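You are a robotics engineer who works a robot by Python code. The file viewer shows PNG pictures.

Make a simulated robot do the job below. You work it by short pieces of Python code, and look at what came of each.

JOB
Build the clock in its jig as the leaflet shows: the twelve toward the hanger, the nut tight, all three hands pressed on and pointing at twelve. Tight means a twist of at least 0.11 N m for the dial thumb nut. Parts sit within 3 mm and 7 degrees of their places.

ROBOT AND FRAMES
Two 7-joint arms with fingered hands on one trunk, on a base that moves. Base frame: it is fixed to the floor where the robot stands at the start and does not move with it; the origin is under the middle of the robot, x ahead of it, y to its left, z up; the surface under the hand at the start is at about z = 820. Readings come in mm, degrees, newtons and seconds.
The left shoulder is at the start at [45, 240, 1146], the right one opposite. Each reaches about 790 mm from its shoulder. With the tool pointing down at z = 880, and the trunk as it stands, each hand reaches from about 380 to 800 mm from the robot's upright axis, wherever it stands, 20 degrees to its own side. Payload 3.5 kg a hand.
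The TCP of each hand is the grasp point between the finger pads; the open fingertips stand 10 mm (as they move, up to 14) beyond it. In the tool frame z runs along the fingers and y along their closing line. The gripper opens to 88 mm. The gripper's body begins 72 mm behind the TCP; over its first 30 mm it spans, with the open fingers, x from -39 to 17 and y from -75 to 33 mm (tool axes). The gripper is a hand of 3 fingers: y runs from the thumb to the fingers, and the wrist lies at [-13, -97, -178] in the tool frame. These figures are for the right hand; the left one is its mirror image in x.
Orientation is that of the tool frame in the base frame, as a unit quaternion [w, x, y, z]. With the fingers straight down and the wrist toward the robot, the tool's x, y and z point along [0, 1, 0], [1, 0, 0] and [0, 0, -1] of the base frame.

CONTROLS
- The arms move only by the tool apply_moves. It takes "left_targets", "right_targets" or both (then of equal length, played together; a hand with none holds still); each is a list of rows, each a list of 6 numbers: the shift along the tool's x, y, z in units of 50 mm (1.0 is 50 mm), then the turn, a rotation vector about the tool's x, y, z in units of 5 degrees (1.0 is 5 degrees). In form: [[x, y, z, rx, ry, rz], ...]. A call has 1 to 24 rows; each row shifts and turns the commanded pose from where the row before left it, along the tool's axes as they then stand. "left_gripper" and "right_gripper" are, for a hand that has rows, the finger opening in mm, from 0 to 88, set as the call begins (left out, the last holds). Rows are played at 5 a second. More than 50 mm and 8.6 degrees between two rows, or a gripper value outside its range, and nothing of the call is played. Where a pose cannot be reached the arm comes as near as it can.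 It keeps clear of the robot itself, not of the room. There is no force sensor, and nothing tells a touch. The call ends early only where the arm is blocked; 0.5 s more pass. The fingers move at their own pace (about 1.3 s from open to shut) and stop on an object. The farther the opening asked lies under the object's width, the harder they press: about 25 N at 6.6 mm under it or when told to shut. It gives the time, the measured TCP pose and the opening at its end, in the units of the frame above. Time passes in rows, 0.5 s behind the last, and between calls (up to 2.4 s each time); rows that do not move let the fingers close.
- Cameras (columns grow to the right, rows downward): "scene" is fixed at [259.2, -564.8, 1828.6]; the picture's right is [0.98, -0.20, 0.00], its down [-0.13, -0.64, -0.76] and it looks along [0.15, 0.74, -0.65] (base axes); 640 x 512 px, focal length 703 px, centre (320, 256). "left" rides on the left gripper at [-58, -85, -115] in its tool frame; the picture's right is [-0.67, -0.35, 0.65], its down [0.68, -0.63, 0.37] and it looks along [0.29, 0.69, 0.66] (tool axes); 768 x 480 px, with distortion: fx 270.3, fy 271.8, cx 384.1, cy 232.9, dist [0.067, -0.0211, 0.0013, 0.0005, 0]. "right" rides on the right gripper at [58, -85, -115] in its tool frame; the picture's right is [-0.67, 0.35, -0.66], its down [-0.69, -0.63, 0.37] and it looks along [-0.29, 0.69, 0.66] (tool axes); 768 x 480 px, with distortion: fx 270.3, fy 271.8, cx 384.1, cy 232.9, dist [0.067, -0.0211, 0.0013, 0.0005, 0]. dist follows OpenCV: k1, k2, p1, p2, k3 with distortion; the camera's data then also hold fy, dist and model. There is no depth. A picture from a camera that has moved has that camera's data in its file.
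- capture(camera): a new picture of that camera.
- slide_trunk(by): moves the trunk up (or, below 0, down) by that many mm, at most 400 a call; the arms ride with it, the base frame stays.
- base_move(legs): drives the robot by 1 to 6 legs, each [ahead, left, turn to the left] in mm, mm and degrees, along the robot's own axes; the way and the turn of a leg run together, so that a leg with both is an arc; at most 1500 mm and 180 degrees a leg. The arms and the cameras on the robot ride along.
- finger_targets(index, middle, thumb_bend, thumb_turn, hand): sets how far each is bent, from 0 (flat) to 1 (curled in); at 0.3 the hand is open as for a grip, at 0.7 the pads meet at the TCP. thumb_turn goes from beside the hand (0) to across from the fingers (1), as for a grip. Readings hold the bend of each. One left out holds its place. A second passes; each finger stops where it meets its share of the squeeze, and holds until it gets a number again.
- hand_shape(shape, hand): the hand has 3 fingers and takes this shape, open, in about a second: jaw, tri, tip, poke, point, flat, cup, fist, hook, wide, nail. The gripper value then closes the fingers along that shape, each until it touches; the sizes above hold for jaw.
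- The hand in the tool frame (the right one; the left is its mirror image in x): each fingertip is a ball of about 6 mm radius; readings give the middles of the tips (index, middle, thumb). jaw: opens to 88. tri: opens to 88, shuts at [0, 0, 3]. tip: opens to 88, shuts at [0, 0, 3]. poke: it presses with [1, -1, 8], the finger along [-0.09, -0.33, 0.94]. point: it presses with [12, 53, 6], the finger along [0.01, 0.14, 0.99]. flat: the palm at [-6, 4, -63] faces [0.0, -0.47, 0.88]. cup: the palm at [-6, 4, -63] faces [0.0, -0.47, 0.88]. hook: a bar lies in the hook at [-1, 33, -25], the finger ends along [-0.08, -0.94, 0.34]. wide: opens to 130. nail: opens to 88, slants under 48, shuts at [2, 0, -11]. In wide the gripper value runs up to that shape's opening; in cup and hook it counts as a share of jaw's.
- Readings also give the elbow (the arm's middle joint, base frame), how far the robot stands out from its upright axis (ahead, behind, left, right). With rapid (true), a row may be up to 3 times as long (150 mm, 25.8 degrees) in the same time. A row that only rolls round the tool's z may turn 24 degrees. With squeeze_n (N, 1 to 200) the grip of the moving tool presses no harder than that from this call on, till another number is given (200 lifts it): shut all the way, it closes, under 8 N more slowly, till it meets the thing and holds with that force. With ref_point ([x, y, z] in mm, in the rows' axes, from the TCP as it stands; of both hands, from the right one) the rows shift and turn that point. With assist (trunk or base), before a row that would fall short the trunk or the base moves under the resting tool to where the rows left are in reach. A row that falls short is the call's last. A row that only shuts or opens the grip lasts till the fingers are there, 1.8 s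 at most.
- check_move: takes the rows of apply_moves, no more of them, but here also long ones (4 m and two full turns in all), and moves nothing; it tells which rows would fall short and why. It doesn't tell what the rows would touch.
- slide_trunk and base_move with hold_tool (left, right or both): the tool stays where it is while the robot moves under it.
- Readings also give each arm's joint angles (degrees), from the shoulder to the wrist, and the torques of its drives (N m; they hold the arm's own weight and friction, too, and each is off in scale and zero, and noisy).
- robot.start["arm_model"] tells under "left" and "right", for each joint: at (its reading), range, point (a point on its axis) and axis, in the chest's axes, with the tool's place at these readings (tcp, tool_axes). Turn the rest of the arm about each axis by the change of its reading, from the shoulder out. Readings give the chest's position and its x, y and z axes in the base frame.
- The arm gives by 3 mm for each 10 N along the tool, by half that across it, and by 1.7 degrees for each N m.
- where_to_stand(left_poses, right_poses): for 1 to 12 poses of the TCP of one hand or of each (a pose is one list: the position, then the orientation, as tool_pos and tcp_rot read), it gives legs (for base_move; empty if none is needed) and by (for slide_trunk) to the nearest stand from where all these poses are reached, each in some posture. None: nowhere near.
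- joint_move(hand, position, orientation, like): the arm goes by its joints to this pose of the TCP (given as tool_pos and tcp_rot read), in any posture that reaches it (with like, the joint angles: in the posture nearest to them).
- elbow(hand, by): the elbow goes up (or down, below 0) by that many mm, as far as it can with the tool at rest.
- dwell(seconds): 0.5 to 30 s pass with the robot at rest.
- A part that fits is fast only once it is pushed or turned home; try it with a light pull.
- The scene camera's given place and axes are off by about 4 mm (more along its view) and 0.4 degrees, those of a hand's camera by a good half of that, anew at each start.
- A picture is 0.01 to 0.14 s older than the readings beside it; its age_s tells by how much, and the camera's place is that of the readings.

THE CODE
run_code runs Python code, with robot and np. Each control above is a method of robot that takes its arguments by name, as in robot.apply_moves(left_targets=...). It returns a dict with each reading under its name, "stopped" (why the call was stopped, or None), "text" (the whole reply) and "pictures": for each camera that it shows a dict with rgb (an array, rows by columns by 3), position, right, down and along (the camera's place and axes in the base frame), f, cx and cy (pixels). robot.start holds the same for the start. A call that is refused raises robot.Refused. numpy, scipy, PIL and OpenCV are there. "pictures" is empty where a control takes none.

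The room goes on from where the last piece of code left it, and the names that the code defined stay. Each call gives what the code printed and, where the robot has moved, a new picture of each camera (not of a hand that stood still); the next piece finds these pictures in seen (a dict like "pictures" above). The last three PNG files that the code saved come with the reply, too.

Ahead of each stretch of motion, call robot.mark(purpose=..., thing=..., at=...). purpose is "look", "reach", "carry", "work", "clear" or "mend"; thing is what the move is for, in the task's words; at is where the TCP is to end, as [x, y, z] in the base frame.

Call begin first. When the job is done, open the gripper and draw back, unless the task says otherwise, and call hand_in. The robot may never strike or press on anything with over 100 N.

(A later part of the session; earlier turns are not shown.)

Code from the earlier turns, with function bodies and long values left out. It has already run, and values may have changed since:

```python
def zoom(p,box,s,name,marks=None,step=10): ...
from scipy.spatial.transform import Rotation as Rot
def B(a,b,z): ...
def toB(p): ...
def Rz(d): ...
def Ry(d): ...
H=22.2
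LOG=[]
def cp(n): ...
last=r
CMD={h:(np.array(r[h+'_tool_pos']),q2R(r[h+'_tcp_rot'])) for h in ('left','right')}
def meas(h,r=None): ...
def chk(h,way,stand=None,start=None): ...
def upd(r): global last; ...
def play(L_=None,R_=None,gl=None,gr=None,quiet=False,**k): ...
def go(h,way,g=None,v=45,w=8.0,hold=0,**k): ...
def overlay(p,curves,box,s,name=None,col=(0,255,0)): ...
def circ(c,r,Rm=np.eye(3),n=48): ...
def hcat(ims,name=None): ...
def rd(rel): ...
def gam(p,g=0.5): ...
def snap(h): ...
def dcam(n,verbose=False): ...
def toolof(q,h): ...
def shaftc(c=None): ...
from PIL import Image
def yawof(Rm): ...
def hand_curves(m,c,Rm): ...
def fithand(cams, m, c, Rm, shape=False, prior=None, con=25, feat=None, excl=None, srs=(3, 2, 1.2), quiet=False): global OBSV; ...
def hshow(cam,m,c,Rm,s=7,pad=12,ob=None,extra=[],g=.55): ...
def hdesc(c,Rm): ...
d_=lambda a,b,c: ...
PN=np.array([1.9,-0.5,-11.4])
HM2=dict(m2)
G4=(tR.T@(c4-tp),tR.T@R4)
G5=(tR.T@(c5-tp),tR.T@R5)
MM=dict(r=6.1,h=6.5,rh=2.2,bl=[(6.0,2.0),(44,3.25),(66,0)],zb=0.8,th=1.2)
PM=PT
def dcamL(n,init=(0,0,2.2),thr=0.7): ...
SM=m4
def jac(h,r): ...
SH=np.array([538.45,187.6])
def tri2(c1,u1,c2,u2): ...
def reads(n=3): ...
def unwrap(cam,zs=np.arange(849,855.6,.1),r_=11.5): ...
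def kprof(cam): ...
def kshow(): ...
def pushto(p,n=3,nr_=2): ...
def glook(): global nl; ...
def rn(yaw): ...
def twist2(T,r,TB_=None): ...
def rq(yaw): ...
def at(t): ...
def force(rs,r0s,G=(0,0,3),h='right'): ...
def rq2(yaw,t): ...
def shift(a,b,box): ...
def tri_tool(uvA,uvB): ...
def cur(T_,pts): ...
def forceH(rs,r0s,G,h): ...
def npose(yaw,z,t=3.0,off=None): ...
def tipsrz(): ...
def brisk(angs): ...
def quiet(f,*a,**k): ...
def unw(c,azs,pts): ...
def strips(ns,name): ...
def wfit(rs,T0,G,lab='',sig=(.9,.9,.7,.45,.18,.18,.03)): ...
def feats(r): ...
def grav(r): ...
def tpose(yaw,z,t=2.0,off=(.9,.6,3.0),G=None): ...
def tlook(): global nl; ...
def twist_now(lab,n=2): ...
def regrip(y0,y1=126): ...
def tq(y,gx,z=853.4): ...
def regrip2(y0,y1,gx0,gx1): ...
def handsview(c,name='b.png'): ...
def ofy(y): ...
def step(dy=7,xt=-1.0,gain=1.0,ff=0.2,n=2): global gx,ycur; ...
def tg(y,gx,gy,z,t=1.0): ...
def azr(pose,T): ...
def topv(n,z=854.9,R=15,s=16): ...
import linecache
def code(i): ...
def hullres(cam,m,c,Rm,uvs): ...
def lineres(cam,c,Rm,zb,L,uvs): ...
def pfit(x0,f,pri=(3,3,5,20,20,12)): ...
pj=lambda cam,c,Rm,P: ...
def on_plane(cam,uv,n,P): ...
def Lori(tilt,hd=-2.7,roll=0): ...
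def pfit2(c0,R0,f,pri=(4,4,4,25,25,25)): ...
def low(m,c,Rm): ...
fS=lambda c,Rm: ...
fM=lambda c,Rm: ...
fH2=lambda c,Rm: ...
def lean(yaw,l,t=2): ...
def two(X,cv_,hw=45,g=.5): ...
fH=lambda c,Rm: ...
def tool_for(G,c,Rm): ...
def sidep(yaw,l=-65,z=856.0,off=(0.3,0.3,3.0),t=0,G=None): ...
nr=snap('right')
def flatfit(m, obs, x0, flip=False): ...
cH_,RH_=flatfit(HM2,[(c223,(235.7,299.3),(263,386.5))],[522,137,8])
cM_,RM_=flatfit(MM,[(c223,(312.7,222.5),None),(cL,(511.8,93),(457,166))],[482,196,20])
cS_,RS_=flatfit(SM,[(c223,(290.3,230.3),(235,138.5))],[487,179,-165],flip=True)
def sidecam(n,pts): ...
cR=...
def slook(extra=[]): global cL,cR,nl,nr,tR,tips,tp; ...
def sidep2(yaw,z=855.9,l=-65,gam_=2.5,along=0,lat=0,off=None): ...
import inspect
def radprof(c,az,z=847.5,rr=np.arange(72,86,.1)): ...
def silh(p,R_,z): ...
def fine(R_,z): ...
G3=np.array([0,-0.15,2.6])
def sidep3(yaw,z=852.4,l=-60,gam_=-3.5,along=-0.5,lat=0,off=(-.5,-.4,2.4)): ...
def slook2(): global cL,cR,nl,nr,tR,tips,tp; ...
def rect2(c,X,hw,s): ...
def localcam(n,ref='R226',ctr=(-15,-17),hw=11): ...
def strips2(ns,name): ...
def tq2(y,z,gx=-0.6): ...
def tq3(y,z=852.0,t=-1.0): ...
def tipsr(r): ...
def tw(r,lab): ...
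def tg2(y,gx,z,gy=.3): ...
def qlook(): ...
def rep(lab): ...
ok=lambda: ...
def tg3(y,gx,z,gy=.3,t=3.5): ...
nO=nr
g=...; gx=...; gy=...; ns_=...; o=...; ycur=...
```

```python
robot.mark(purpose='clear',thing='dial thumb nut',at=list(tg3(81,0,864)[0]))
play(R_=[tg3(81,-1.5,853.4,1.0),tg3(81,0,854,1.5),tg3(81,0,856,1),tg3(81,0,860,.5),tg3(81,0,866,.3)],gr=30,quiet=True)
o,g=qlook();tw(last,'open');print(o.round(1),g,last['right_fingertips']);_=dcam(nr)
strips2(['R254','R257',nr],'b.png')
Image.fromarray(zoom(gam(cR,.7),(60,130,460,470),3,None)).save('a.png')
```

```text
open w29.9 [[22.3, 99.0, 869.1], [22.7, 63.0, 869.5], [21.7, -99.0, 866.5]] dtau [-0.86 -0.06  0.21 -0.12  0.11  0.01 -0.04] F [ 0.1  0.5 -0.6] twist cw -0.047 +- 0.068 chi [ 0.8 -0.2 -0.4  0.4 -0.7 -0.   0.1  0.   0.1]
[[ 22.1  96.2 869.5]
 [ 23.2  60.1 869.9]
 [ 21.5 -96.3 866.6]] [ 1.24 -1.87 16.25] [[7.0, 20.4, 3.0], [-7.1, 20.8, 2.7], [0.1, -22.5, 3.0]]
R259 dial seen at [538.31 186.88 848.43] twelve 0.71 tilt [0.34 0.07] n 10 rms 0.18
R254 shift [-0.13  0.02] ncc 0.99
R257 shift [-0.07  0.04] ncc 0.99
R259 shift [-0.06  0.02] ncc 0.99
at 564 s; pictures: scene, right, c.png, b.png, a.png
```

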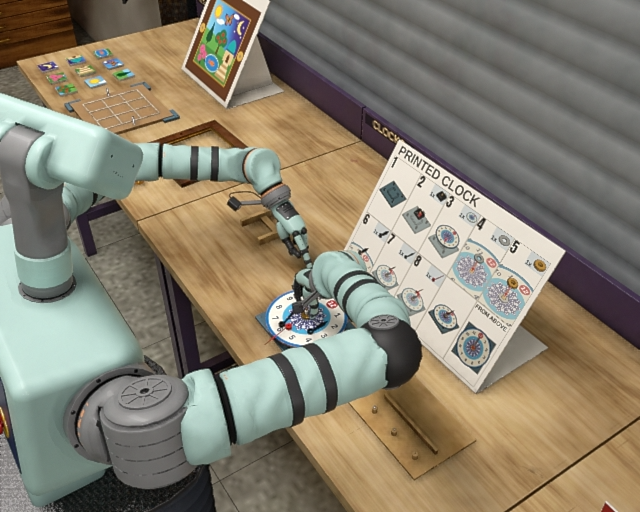

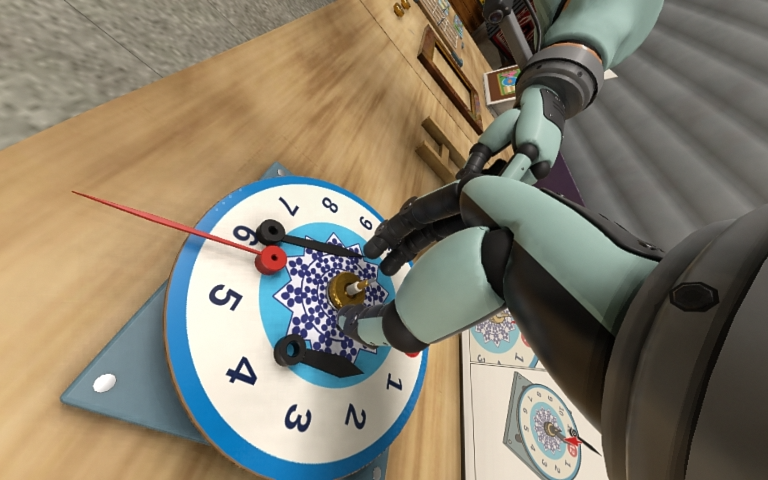

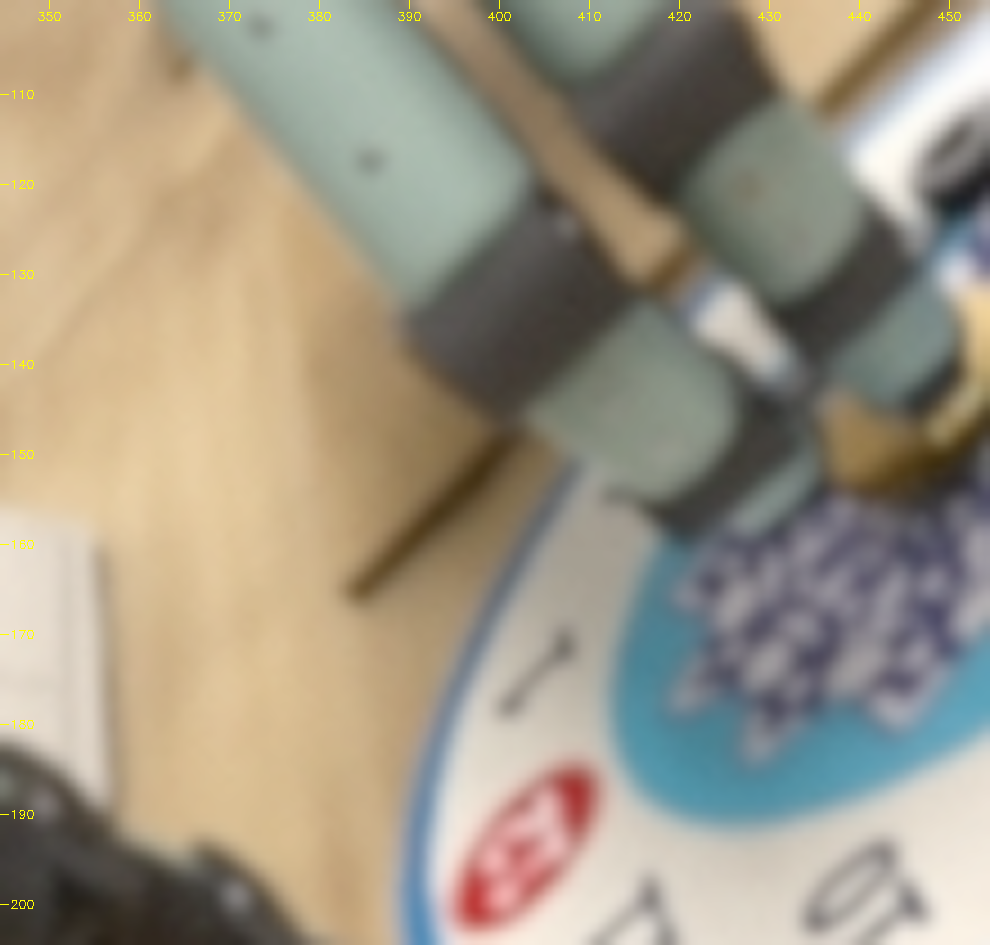

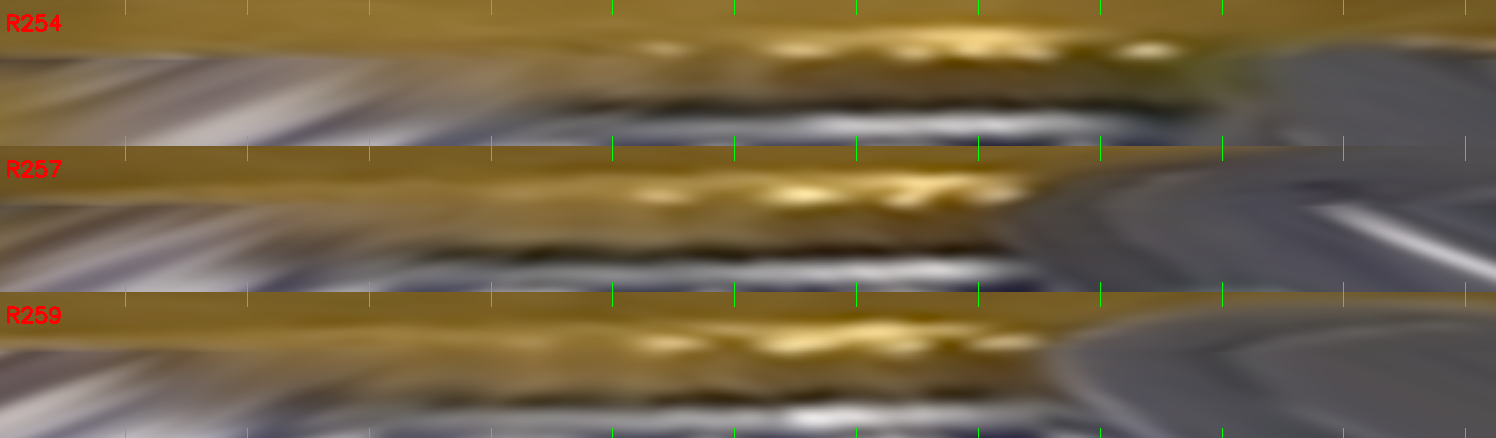

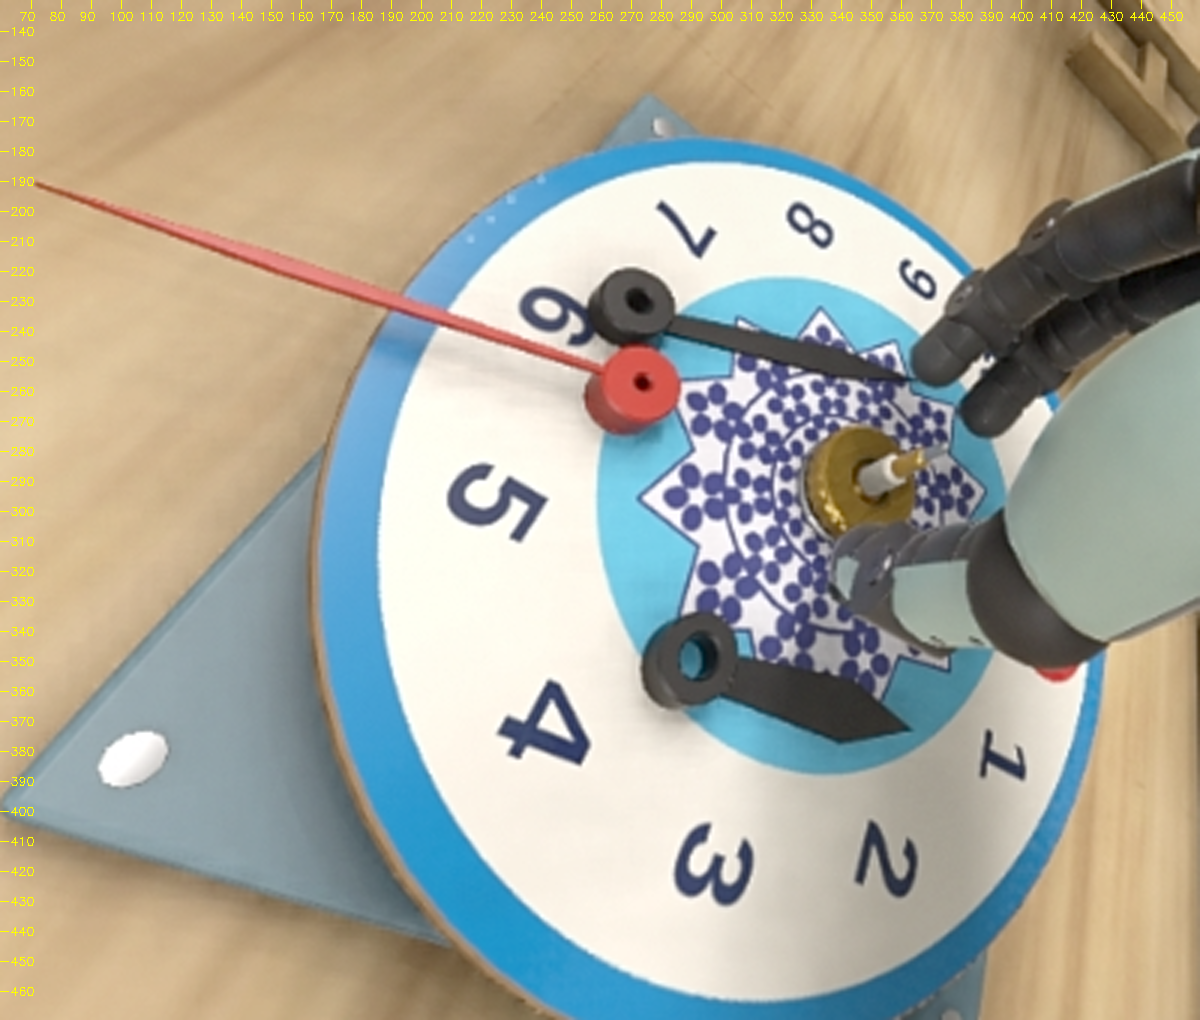

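```python
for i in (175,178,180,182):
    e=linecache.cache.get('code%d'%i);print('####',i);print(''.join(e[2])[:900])
print(PN,PM,G4[0],np.degrees(Rot.from_matrix(G4[1]).as_rotvec()),G5[0],G5[1].round(2))
print(HM2,MM,SM)
for i,r in enumerate(LOG):
    if r['right_shape']=='nail' and r['t']>180:
        p_,Rm=meas('right',r);print(i,r['t'],toB(p_).round(1),'y%.0f'%yawof(Rm),toB(Rm[:,2]).round(2),'w',r['right_gripper_width'],r['right_fingertips'][0],r['right_fingertips'][2],r['right_fingertips'][1])
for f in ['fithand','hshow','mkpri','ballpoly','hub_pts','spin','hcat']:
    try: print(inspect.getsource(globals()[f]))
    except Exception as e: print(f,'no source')
```

```text
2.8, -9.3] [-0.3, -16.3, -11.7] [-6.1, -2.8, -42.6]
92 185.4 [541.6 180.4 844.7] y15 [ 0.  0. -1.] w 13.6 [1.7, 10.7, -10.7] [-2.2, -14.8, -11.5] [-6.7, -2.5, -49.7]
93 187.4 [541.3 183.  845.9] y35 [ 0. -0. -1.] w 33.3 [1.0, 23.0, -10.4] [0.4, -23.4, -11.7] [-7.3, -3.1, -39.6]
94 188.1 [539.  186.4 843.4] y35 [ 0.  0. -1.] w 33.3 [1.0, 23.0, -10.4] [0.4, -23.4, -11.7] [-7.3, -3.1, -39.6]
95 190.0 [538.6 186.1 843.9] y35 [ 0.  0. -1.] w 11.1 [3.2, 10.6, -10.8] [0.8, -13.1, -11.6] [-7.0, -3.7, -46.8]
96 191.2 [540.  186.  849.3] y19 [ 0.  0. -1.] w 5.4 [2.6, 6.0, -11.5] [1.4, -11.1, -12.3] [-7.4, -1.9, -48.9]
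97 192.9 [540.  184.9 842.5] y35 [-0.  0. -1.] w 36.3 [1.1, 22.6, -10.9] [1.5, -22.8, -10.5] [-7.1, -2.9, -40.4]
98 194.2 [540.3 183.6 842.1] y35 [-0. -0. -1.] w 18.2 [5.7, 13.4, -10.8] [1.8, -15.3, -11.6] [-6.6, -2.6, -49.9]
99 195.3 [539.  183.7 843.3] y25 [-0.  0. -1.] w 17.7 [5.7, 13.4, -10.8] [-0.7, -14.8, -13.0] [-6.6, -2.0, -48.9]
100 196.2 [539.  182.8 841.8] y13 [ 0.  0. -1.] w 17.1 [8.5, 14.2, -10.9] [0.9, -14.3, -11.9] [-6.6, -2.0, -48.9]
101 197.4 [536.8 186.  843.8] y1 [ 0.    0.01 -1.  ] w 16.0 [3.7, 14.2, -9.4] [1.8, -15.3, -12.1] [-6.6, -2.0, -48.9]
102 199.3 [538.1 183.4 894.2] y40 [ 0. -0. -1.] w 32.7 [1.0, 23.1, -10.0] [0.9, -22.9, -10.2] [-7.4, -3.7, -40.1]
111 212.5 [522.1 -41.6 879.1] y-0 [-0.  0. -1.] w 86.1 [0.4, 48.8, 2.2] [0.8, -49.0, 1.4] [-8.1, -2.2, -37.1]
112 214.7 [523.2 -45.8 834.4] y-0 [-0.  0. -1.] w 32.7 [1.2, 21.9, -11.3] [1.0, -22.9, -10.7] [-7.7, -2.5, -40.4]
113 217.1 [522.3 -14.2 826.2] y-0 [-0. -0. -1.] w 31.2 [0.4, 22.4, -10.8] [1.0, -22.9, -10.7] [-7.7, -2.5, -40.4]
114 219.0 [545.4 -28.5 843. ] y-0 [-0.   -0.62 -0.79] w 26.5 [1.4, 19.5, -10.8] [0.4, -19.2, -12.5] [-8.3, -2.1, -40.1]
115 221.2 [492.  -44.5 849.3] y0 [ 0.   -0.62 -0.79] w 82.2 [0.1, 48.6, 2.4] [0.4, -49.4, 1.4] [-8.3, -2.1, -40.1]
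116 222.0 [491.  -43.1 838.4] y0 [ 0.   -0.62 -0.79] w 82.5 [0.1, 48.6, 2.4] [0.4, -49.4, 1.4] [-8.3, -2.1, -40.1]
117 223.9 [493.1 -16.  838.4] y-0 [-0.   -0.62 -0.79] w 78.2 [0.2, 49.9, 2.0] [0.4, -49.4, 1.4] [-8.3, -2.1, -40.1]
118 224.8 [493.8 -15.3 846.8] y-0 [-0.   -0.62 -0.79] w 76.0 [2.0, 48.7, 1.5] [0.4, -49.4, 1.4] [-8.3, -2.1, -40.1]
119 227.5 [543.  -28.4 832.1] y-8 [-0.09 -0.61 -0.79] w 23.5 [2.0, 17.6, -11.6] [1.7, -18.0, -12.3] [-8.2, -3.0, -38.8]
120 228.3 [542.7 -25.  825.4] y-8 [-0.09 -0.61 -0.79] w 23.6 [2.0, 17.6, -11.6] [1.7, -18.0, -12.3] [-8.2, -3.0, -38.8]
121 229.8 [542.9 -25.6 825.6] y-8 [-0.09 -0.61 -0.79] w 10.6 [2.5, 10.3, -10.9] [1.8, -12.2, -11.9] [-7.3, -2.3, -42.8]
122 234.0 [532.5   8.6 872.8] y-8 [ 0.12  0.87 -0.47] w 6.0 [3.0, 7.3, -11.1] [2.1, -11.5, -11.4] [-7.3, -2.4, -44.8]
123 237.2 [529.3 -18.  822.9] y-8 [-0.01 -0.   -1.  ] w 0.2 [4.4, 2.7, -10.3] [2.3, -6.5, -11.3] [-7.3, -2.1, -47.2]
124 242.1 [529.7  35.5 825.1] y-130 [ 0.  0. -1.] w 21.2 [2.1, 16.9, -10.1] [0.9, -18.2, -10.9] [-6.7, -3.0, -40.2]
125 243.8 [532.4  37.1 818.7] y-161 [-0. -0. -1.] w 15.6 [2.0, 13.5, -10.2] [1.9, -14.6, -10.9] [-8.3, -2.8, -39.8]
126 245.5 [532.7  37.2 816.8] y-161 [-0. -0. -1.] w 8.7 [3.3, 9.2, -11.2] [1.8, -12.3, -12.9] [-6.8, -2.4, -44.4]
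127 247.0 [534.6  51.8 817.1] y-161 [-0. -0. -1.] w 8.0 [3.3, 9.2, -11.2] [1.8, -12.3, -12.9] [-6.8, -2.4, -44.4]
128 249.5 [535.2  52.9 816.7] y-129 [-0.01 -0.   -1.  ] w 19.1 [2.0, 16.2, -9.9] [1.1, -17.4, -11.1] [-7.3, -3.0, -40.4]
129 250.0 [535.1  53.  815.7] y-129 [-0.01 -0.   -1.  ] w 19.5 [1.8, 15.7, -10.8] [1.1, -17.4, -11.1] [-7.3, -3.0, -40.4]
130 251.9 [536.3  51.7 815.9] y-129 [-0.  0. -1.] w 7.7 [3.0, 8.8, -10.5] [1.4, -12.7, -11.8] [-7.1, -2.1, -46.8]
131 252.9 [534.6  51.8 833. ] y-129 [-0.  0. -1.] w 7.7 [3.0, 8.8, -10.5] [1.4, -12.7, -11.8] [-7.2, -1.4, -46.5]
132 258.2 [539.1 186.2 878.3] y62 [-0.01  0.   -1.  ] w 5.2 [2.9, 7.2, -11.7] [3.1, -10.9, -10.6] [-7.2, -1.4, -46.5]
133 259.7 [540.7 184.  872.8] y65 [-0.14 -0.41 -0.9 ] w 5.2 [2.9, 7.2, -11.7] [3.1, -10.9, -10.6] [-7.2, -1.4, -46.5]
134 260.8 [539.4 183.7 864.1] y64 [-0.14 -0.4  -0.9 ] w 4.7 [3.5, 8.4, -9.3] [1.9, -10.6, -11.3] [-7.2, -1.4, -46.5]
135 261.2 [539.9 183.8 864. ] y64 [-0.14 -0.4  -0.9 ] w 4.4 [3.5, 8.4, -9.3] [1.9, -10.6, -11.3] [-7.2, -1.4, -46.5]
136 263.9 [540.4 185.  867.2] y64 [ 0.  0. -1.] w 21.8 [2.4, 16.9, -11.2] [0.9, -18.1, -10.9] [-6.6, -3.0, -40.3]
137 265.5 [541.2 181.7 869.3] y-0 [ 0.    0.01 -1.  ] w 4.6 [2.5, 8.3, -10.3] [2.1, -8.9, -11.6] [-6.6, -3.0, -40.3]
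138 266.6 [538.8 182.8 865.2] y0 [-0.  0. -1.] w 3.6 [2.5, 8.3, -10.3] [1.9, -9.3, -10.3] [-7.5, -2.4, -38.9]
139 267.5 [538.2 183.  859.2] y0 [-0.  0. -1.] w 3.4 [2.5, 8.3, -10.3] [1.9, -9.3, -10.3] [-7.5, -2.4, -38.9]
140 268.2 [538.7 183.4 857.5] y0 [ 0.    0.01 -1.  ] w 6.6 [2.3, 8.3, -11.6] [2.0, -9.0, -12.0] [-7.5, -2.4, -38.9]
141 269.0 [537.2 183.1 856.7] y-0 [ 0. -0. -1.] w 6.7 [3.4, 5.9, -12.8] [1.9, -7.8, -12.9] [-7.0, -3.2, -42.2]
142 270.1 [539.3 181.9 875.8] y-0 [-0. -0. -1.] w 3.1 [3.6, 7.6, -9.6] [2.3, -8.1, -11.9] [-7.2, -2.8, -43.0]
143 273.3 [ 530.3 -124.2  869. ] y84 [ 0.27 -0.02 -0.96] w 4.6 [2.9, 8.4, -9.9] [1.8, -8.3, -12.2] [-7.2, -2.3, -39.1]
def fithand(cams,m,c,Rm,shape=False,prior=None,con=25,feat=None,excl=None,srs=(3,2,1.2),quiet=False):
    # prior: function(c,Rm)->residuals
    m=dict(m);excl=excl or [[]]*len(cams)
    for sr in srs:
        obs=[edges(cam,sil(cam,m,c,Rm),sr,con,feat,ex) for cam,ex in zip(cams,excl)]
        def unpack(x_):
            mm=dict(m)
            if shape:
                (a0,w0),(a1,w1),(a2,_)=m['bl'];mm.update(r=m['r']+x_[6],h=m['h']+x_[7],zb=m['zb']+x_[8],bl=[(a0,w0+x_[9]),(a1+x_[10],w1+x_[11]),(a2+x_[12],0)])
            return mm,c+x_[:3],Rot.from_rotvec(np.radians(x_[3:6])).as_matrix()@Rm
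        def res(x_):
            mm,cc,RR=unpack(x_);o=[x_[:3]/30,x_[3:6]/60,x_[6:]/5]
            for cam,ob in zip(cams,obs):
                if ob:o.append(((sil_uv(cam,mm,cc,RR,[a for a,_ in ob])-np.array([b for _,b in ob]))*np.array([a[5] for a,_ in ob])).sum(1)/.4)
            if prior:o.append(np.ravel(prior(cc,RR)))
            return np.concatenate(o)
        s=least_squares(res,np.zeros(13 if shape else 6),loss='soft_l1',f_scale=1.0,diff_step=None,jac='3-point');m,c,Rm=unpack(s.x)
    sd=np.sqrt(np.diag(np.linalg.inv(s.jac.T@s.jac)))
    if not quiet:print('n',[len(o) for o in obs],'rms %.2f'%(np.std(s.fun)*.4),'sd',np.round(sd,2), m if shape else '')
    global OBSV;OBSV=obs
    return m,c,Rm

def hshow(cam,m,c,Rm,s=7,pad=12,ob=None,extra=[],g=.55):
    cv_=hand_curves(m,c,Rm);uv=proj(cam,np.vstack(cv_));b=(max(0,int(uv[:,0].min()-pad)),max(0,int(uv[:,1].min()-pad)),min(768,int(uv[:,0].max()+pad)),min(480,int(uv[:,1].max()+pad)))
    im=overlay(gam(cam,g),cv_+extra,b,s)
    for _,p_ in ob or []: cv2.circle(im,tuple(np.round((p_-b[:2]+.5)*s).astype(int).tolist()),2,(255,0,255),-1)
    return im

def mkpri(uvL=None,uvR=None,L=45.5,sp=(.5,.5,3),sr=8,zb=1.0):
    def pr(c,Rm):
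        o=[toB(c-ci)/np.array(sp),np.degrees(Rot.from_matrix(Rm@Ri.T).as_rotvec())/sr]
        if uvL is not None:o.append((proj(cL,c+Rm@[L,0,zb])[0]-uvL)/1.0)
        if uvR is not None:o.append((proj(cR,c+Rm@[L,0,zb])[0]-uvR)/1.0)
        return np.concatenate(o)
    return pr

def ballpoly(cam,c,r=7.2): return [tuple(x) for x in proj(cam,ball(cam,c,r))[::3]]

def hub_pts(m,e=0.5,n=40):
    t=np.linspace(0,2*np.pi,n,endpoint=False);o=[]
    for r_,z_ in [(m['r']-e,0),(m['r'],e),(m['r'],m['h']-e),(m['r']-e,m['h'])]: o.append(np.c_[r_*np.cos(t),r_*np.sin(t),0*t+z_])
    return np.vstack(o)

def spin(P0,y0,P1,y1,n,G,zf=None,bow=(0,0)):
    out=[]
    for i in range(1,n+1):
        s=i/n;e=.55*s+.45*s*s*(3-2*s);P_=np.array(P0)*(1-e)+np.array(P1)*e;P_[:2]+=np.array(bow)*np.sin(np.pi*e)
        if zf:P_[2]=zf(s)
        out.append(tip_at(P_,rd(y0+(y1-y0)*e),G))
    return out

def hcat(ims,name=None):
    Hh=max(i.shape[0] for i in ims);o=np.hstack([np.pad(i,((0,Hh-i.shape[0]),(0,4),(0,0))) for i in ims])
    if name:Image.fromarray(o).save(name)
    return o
at 564 s; pictures: none, as the robot has not moved
```

```python
print(HM2);print(MM);print(SM)
cams=[quiet(dcam,n) for n in ('R259','R254','R248')]
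def flatpri(flip,m):
    return lambda c,Rm: np.r_[(toB(c)[2]-847.5-(m['h'] if flip else 0))/.1,np.degrees(toB(Rm[:,2])[:2])/1.0]
ims=[]
for nm,m,c0,R0_,fl in (('hour',HM2,cH_,RH_,False),('minute',MM,cM_,RM_,False),('second',SM,cS_,RS_,True)):
    m_,c_,R_=fithand(cams,m,c0,R0_,prior=flatpri(fl,m),con=20,srs=(6,4,2.5,1.5,1.2))
    print(nm,hdesc(c_,R_));globals()['F'+nm]=(c_,R_)
    ims.append(hshow(cams[0],m,c_,R_,s=6,pad=10,ob=OBSV[0]))
Image.fromarray(hcat(ims[:2])).save('a.png');Image.fromarray(ims[2]).save('b.png')
```

```text
{'r': np.float64(6.168358375461894), 'h': np.float64(6.981376628089322), 'rh': 3.1, 'bl': [(6.3, np.float64(2.836086129223996)), (np.float64(31.09923827371422), np.float64(5.000028182064208)), (np.float64(45.5), 0)], 'zb': 1.0, 'th': 1.4}
{'r': 6.1, 'h': 6.5, 'rh': 2.2, 'bl': [(6.0, 2.0), (44, 3.25), (66, 0)], 'zb': 0.8, 'th': 1.2}
{'r': np.float64(6.333140577133734), 'h': np.float64(8.372260873742192), 'rh': 1.1, 'bl': [(6.0, np.float64(0.9300228889587507)), (np.float64(46.37121523574387), np.float64(1.2052170093011096)), (np.float64(70.28295547708639), 0)], 'zb': np.float64(0.9418392580990921), 'th': 0.8}
n [0, 0, 0] rms 0.00 sd [30.  30.   0.1  1.   1.  60. ] 
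hour foot [522.1 139.3 847.5] heading 6.5 blade rise 0.0 axis [0. 0. 1.]
n [12, 6, 6] rms 0.70 sd [0.83 0.73 0.1  0.92 0.93 0.61] 
minute foot [483.19 199.65 847.5 ] heading 17.8 blade rise 0.9 axis [-0.01 -0.01  1.  ]
n [174, 148, 122] rms 0.36 sd [0.05 0.08 0.09 0.55 0.41 0.1 ] 
second foot [492.23 179.82 855.84] heading -165.9 blade rise -1.5 axis [ 0.03 -0.01 -1.  ]
at 564 s; pictures: a.png, b.png
```

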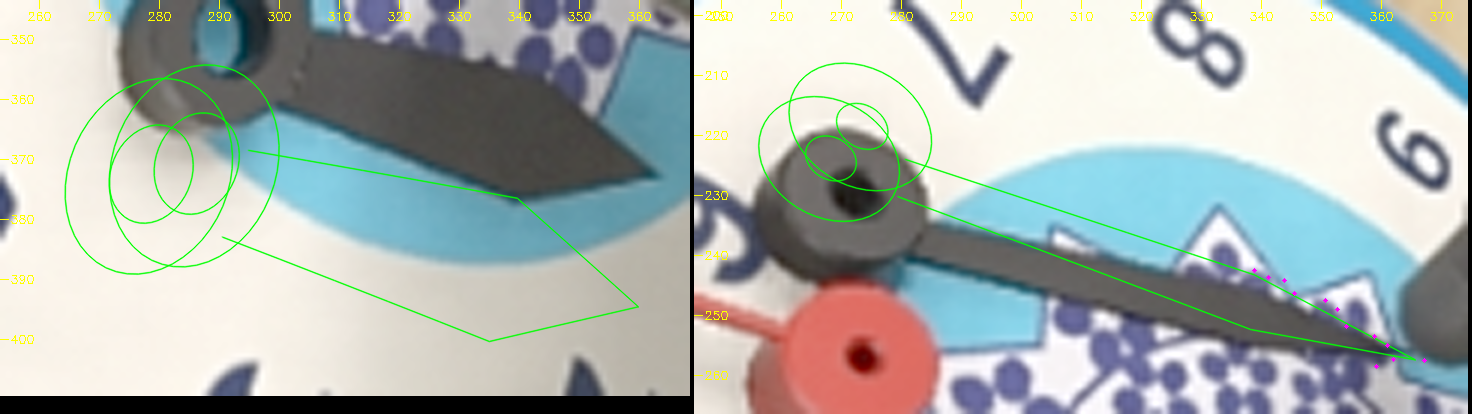

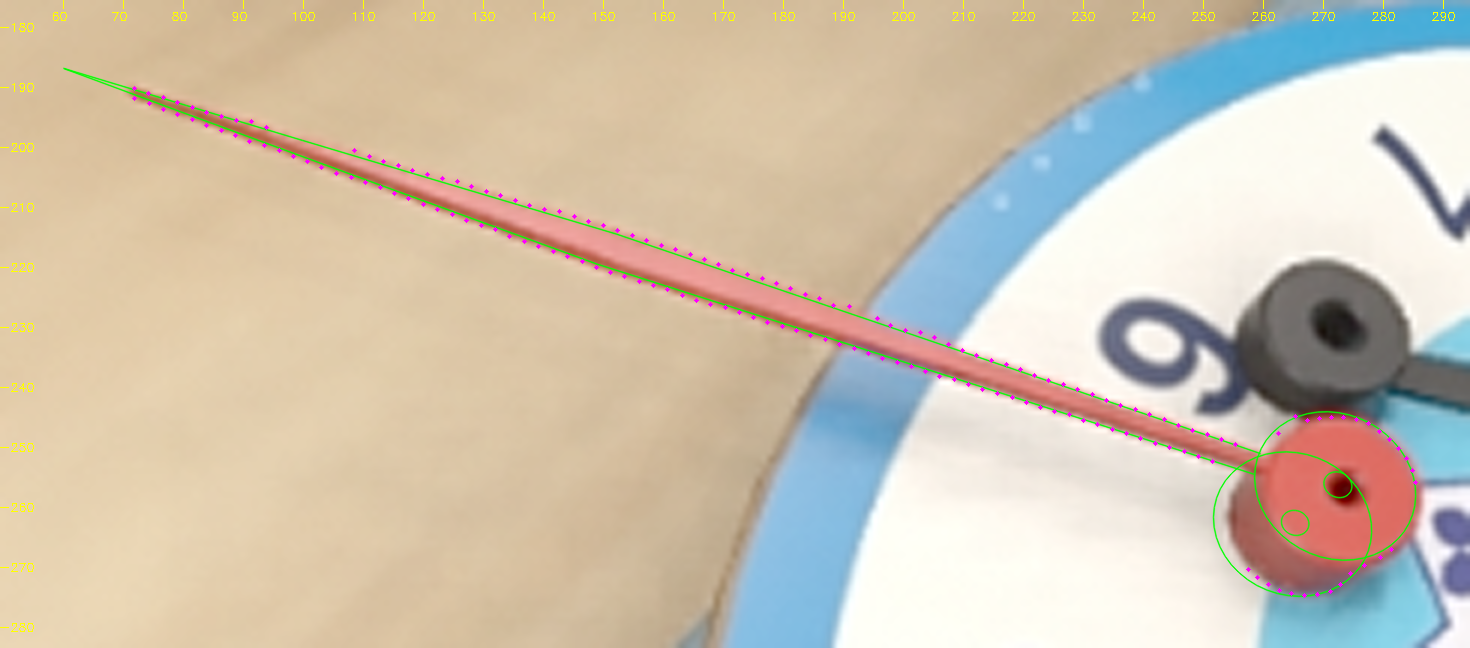

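```python
c0=cams[0];ims=[]
SM2=dict(SM);SM2['bl']=[(6.0,.8),(46,1.2),(68.5,0)];SM2['r']=6.1
for nm,m,uv,tip,x0,fl in (('hour',HM2,(291,348),(363,373),(522,147,6),False),('minute',MM,(272,229),(365,257),(487,195,20),False),('second',SM2,(274,257),(72,191),(492,180,-166),True)):
    c_,R_=flatfit(m,[(c0,np.array(uv),np.array(tip))],x0,fl)
    m_,c_,R_=fithand([c0],m,c_,R_,prior=flatpri(fl,m),con=20,srs=(3,2,1.2))
    print(nm,hdesc(c_,R_));globals()['F'+nm]=(c_,R_)
    ims.append(hshow(c0,m,c_,R_,s=6,pad=10,ob=OBSV[0]))
    for c in cams[1:]:
        m_,c2,R2=fithand([c],m,c_,R_,prior=flatpri(fl,m),con=20,srs=(5,3,2,1.2),quiet=True);print('    earlier',hdesc(c2,R2))
Image.fromarray(hcat(ims[:2])).save('a.png');Image.fromarray(ims[2]).save('b.png')
```

```text
[520.08 147.78   7.84] [ 0.3  0.1 -0.8 -0.1]
n [41] rms 0.19 sd [0.35 0.2  0.1  0.95 0.9  0.29] 
hour foot [521.44 148.29 847.49] heading 7.7 blade rise -0.5 axis [0.01 0.   1.  ]
    earlier foot [521.57 147.5  847.49] heading 8.0 blade rise -0.7 axis [0.01 0.02 1.  ]
    earlier foot [521.76 148.74 847.49] heading 6.7 blade rise -0.4 axis [0.01 0.02 1.  ]
[485.34 193.76  23.87] [ 0.   0.  -0.2  0. ]
n [50] rms 0.24 sd [0.66 0.7  0.1  1.62 1.48 0.68] 
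minute foot [485.08 193.39 847.51] heading 23.6 blade rise 1.2 axis [-0.01 -0.03  1.  ]
    earlier foot [485.14 193.87 847.5 ] heading 23.4 blade rise 0.1 axis [ 0.   -0.01  1.  ]
    earlier foot [482.2  192.26 847.5 ] heading 26.4 blade rise -0.1 axis [0. 0. 1.]
[ 493.34  180.02 -165.36] [ 0.7  0.2 -0.6 -0.5]
n [186] rms 0.24 sd [0.09 0.18 0.24 1.21 0.94 0.59] 
second foot [493.12 180.08 856.03] heading -164.4 blade rise 1.3 axis [-0.02 -0.03 -1.  ]
    earlier foot [492.8  179.66 856.01] heading -163.7 blade rise 1.3 axis [-0.02 -0.03 -1.  ]
    earlier foot [491.91 179.48 855.93] heading -163.9 blade rise 1.2 axis [-0.01 -0.04 -1.  ]
at 564 s; pictures: a.png, b.png
```

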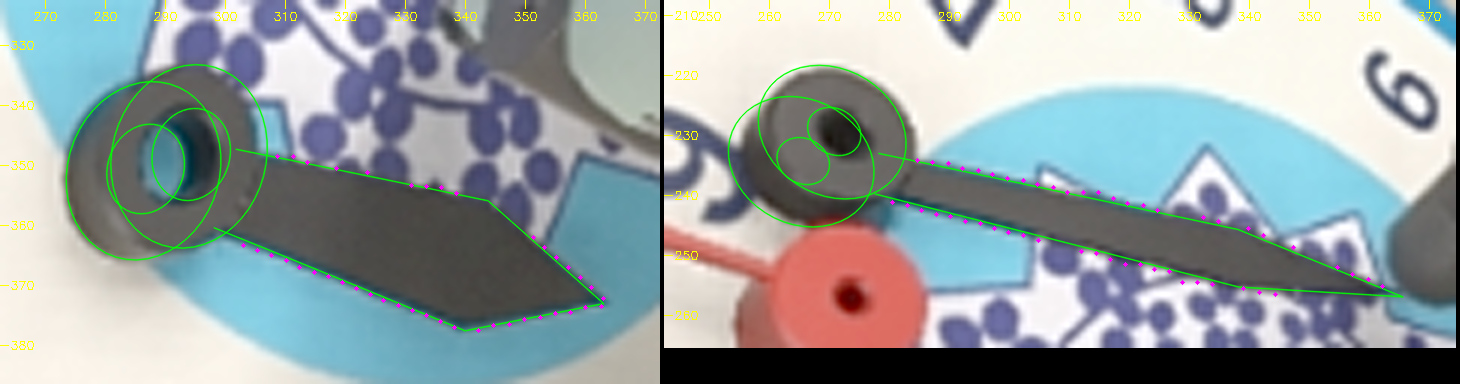

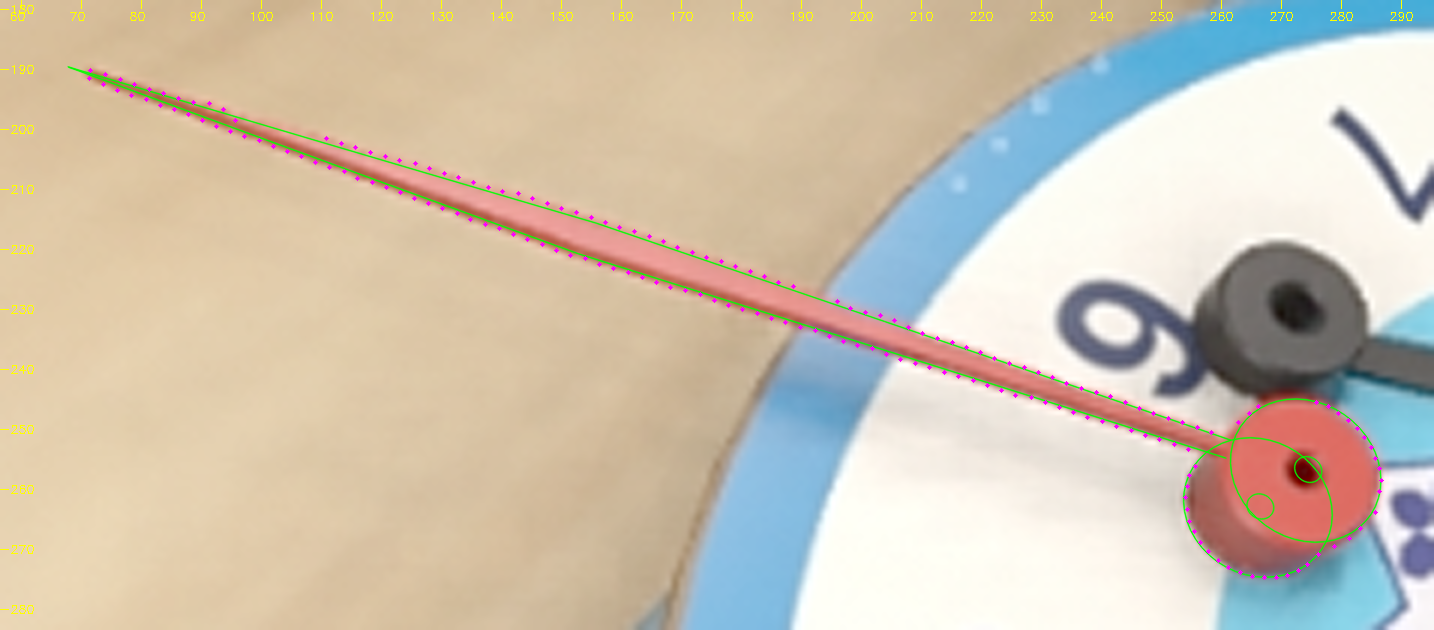

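```python
OL=np.array([-.3,-.4,3.2])
def leanp(P,yaw,l=-60,gam_=-1.5,along=0,lat=0,off=None,G=G3):
    a=d_(np.cos(np.radians(yaw-90)),np.sin(np.radians(yaw-90)),0);R_=Rot.from_rotvec(-a*np.radians(gam_)).as_matrix()@rd(yaw)@Ry(l)
    P_=B(*P)+d_(*(OL if off is None else off))+a*along+np.cross([0,0,1.],a)*lat
    return P_-R_@G,R_
HH=np.array([520.6,147.9])
pc,Rc=CMD['right']
w1=[(pc+[0,0,9],Rc),leanp((537,185,888),83,-8,0),leanp((531,170,889),92,-30,0),leanp((*HH,880),108,along=-3)]
chk('right',w1+[leanp((*HH,852.3),108),leanp((*SH,886),100.2),leanp((*SH,861),100.2)])
robot.mark(purpose='reach',thing='hour hand',at=list(leanp((*HH,852.3),108)[0]))
go('right',w1,v=12,w=8.4)
r=robot.hand_shape(shape='tip',hand='right');upd(r)
play(R_=[leanp((*HH,z),108,along=al) for z,al in ((878,-2.6),(874,-2),(869,-1.2),(864,-.5),(861,0),(860.3,0))],gr=21,squeeze_n=25)
nr=snap('right');nl=snap('left');cL=dcamL(nl);cR=cp(nr)
tp,tR=toolof(cR,'right');tips=np.array(last['right_fingertips'])@tR.T+tp;print([toB(t) for t in tips],toB(cR['position']))
cH=B(*HH,847.5);RH=Rz(H+7.8)
two(cH+[0,0,6],hand_curves(HM2,cH,RH)+[circ(B(*SH,854.9),11.5)]+shaftc(SH),hw=45)
```

```text
every row is in reach
right fingertips at the last pose, as now bent (base frame): [[414.0, 392.0, 857.0], [421.0, 396.0, 870.0], [440.0, 358.0, 862.0]]
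t 567.0 chest [24.5, 127.0, 1145.8]
right [422.2 327.6 883.4] B [514.68 143.79 883.4 ] err [ 0.29 -2.26 -1.1 ] rot err [ 0.09 -0.31 -0.07] w 29.9 
   q [71.1, 46.5, -87.2, 118.9, 2.2, -35.9, 21.1] el [455.2, -108.9, 1068.5] tips [[7.0, 20.4, 3.0], [-7.1, 20.8, 2.7], [0.1, -22.5, 3.0]]
t 569.6 chest [23.9, 126.7, 1148.3]
right [424.7 331.6 863.8] B [518.51 146.55 863.8 ] err [ 0.5  -0.19 -1.  ] rot err [ 0.09 -0.14 -0.17] w 20.2 
   q [69.0, 44.7, -87.7, 115.5, -1.9, -34.0, 22.2] el [452.6, -103.1, 1058.8] tips [[1.3, 10.2, 1.5], [-6.7, -3.5, -41.7], [1.1, -9.4, 0.6]]
L212 dial at [537.8  185.94 849.03] [ 0.07 -0.03  0.33] n 12 rms 0.12
[array([516.02, 155.31, 862.11]), array([488.71, 131.33, 890.34]), array([521.43, 136.45, 862.27])] [425.4   28.62 869.82]
at 570 s; pictures: scene, right, a.png, b.png
```

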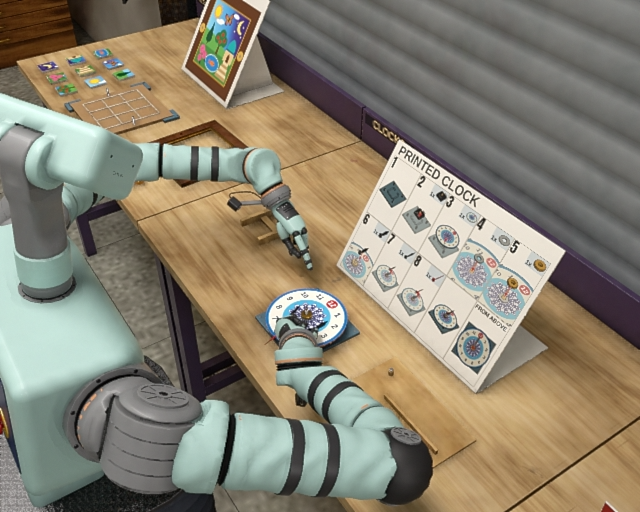

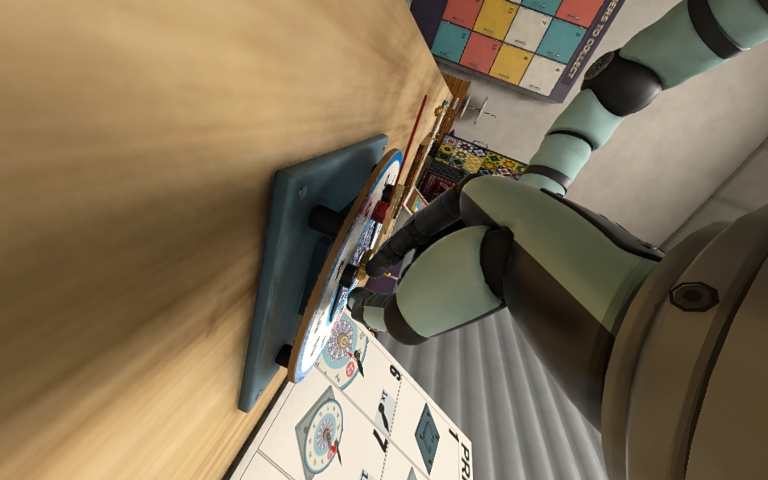

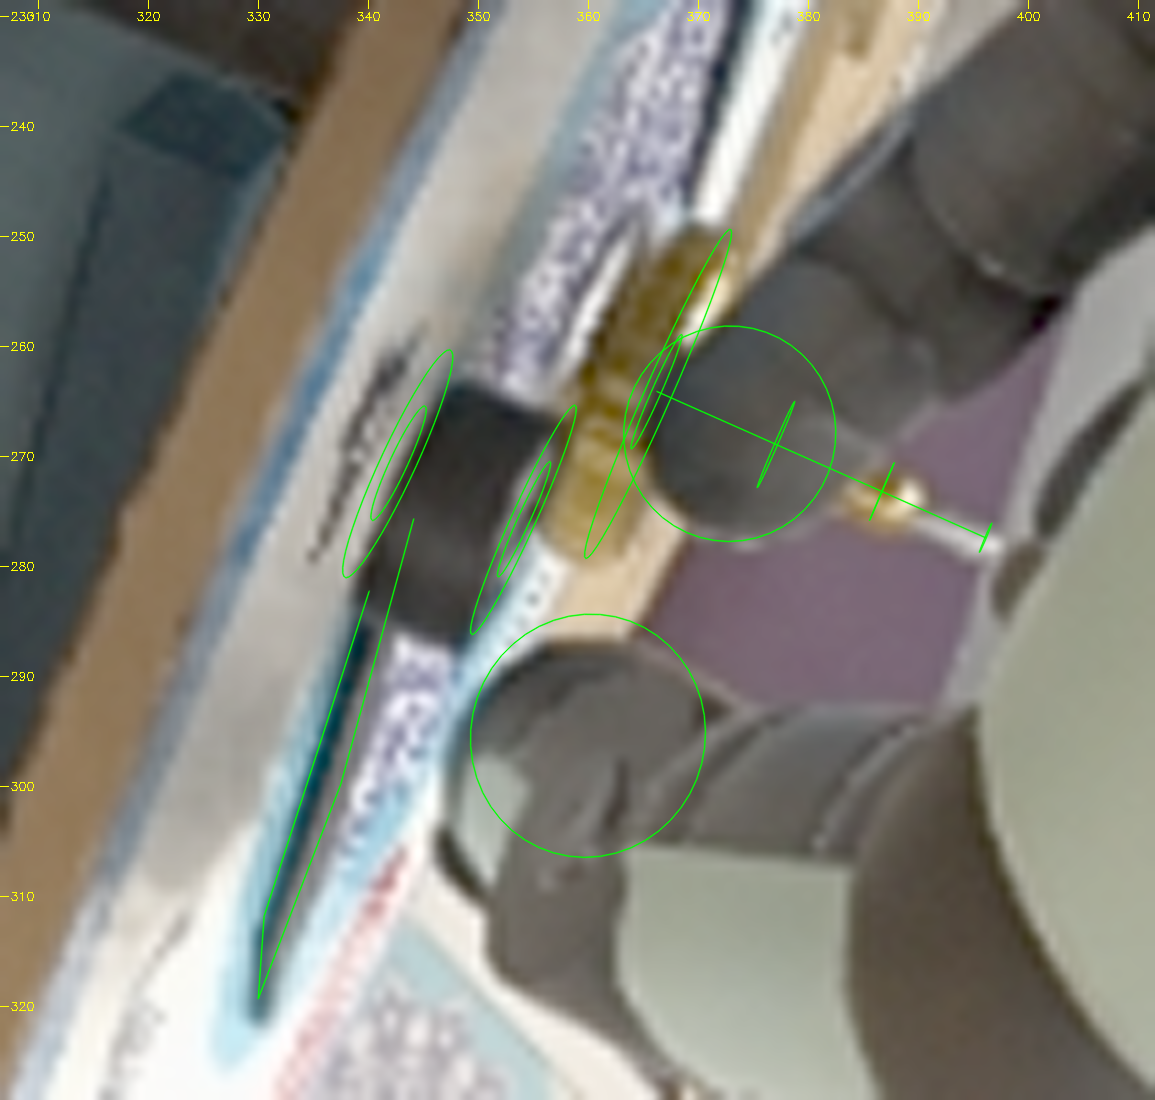

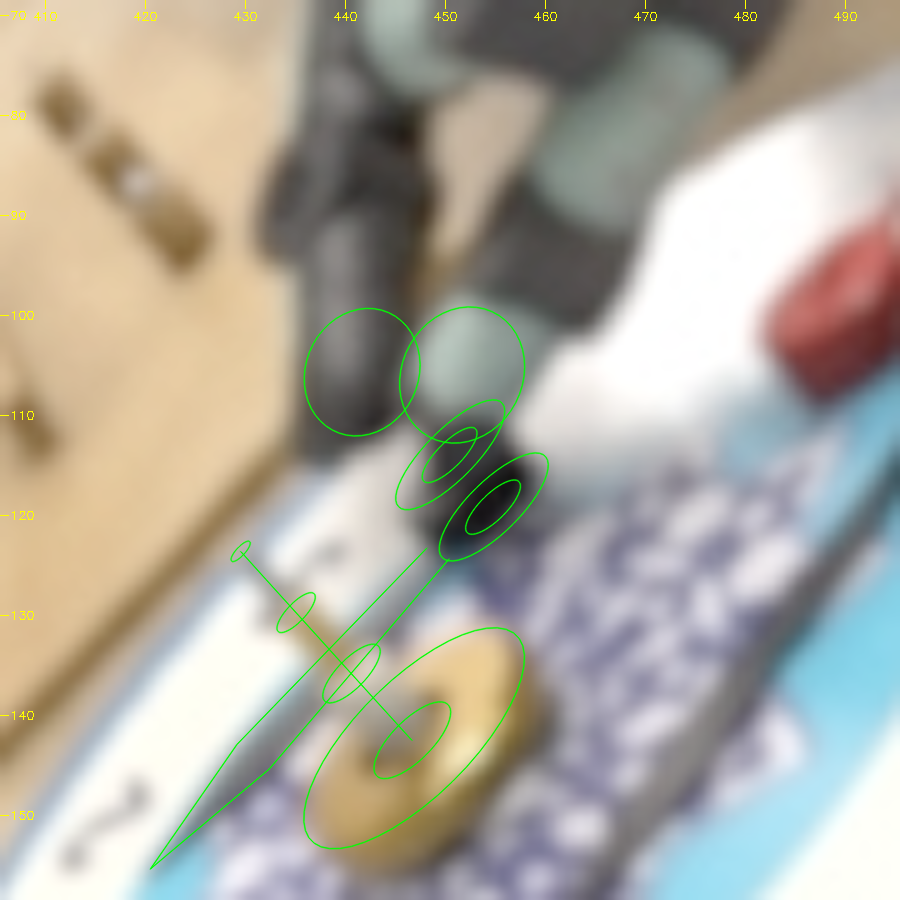

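```python
play(R_=[leanp((*HH,860.3),108)]*2,gr=25)
def rimview(p,name='c.png'):
    ims=[]
    for e_ in silh(p,80,845.5):
        u,v=e_.astype(int);ims.append(overlay(gam(p,.55),[fine(80,z) for z in (847.2,843.7)],(u-14,v-14,u+14,min(480,v+14)),20))
    Image.fromarray(hcat(ims)).save(name)
nr=snap('right');nl=snap('left');cL=dcamL(nl);cR=cp(nr)
tp,tR=toolof(cR,'right');tips=np.array(last['right_fingertips'])@tR.T+tp;print([toB(t) for t in tips],toB(cR['position']),last['right_bend'])
two(cH+[0,0,6],hand_curves(HM2,cH,RH)+[circ(B(*SH,854.9),11.5)]+shaftc(SH),hw=45);rimview(cR)
```

```text
t 570.3 chest [24.0, 126.7, 1148.3]
right [424.7 331.6 863.9] B [518.51 146.55 863.9 ] err [ 0.5  -0.19 -0.9 ] rot err [ 0.09 -0.14 -0.17] w 24.2 
   q [69.0, 44.7, -87.7, 115.5, -1.8, -34.0, 22.2] el [452.6, -103.1, 1058.8] tips [[0.4, 18.4, 2.9], [-7.5, -3.6, -39.9], [0.3, -19.1, 2.7]]
L213 dial at [537.78 186.03 849.08] [ 0.07 -0.02  0.33] n 12 rms 0.12
[array([515.16, 163.58, 862.36]), array([490.7 , 131.8 , 890.12]), array([526.63, 127.88, 861.67])] [425.5   28.59 869.82] [0.58, 0.93, 0.59, 1.0]
at 570 s; pictures: scene, right, a.png, b.png, c.png
```

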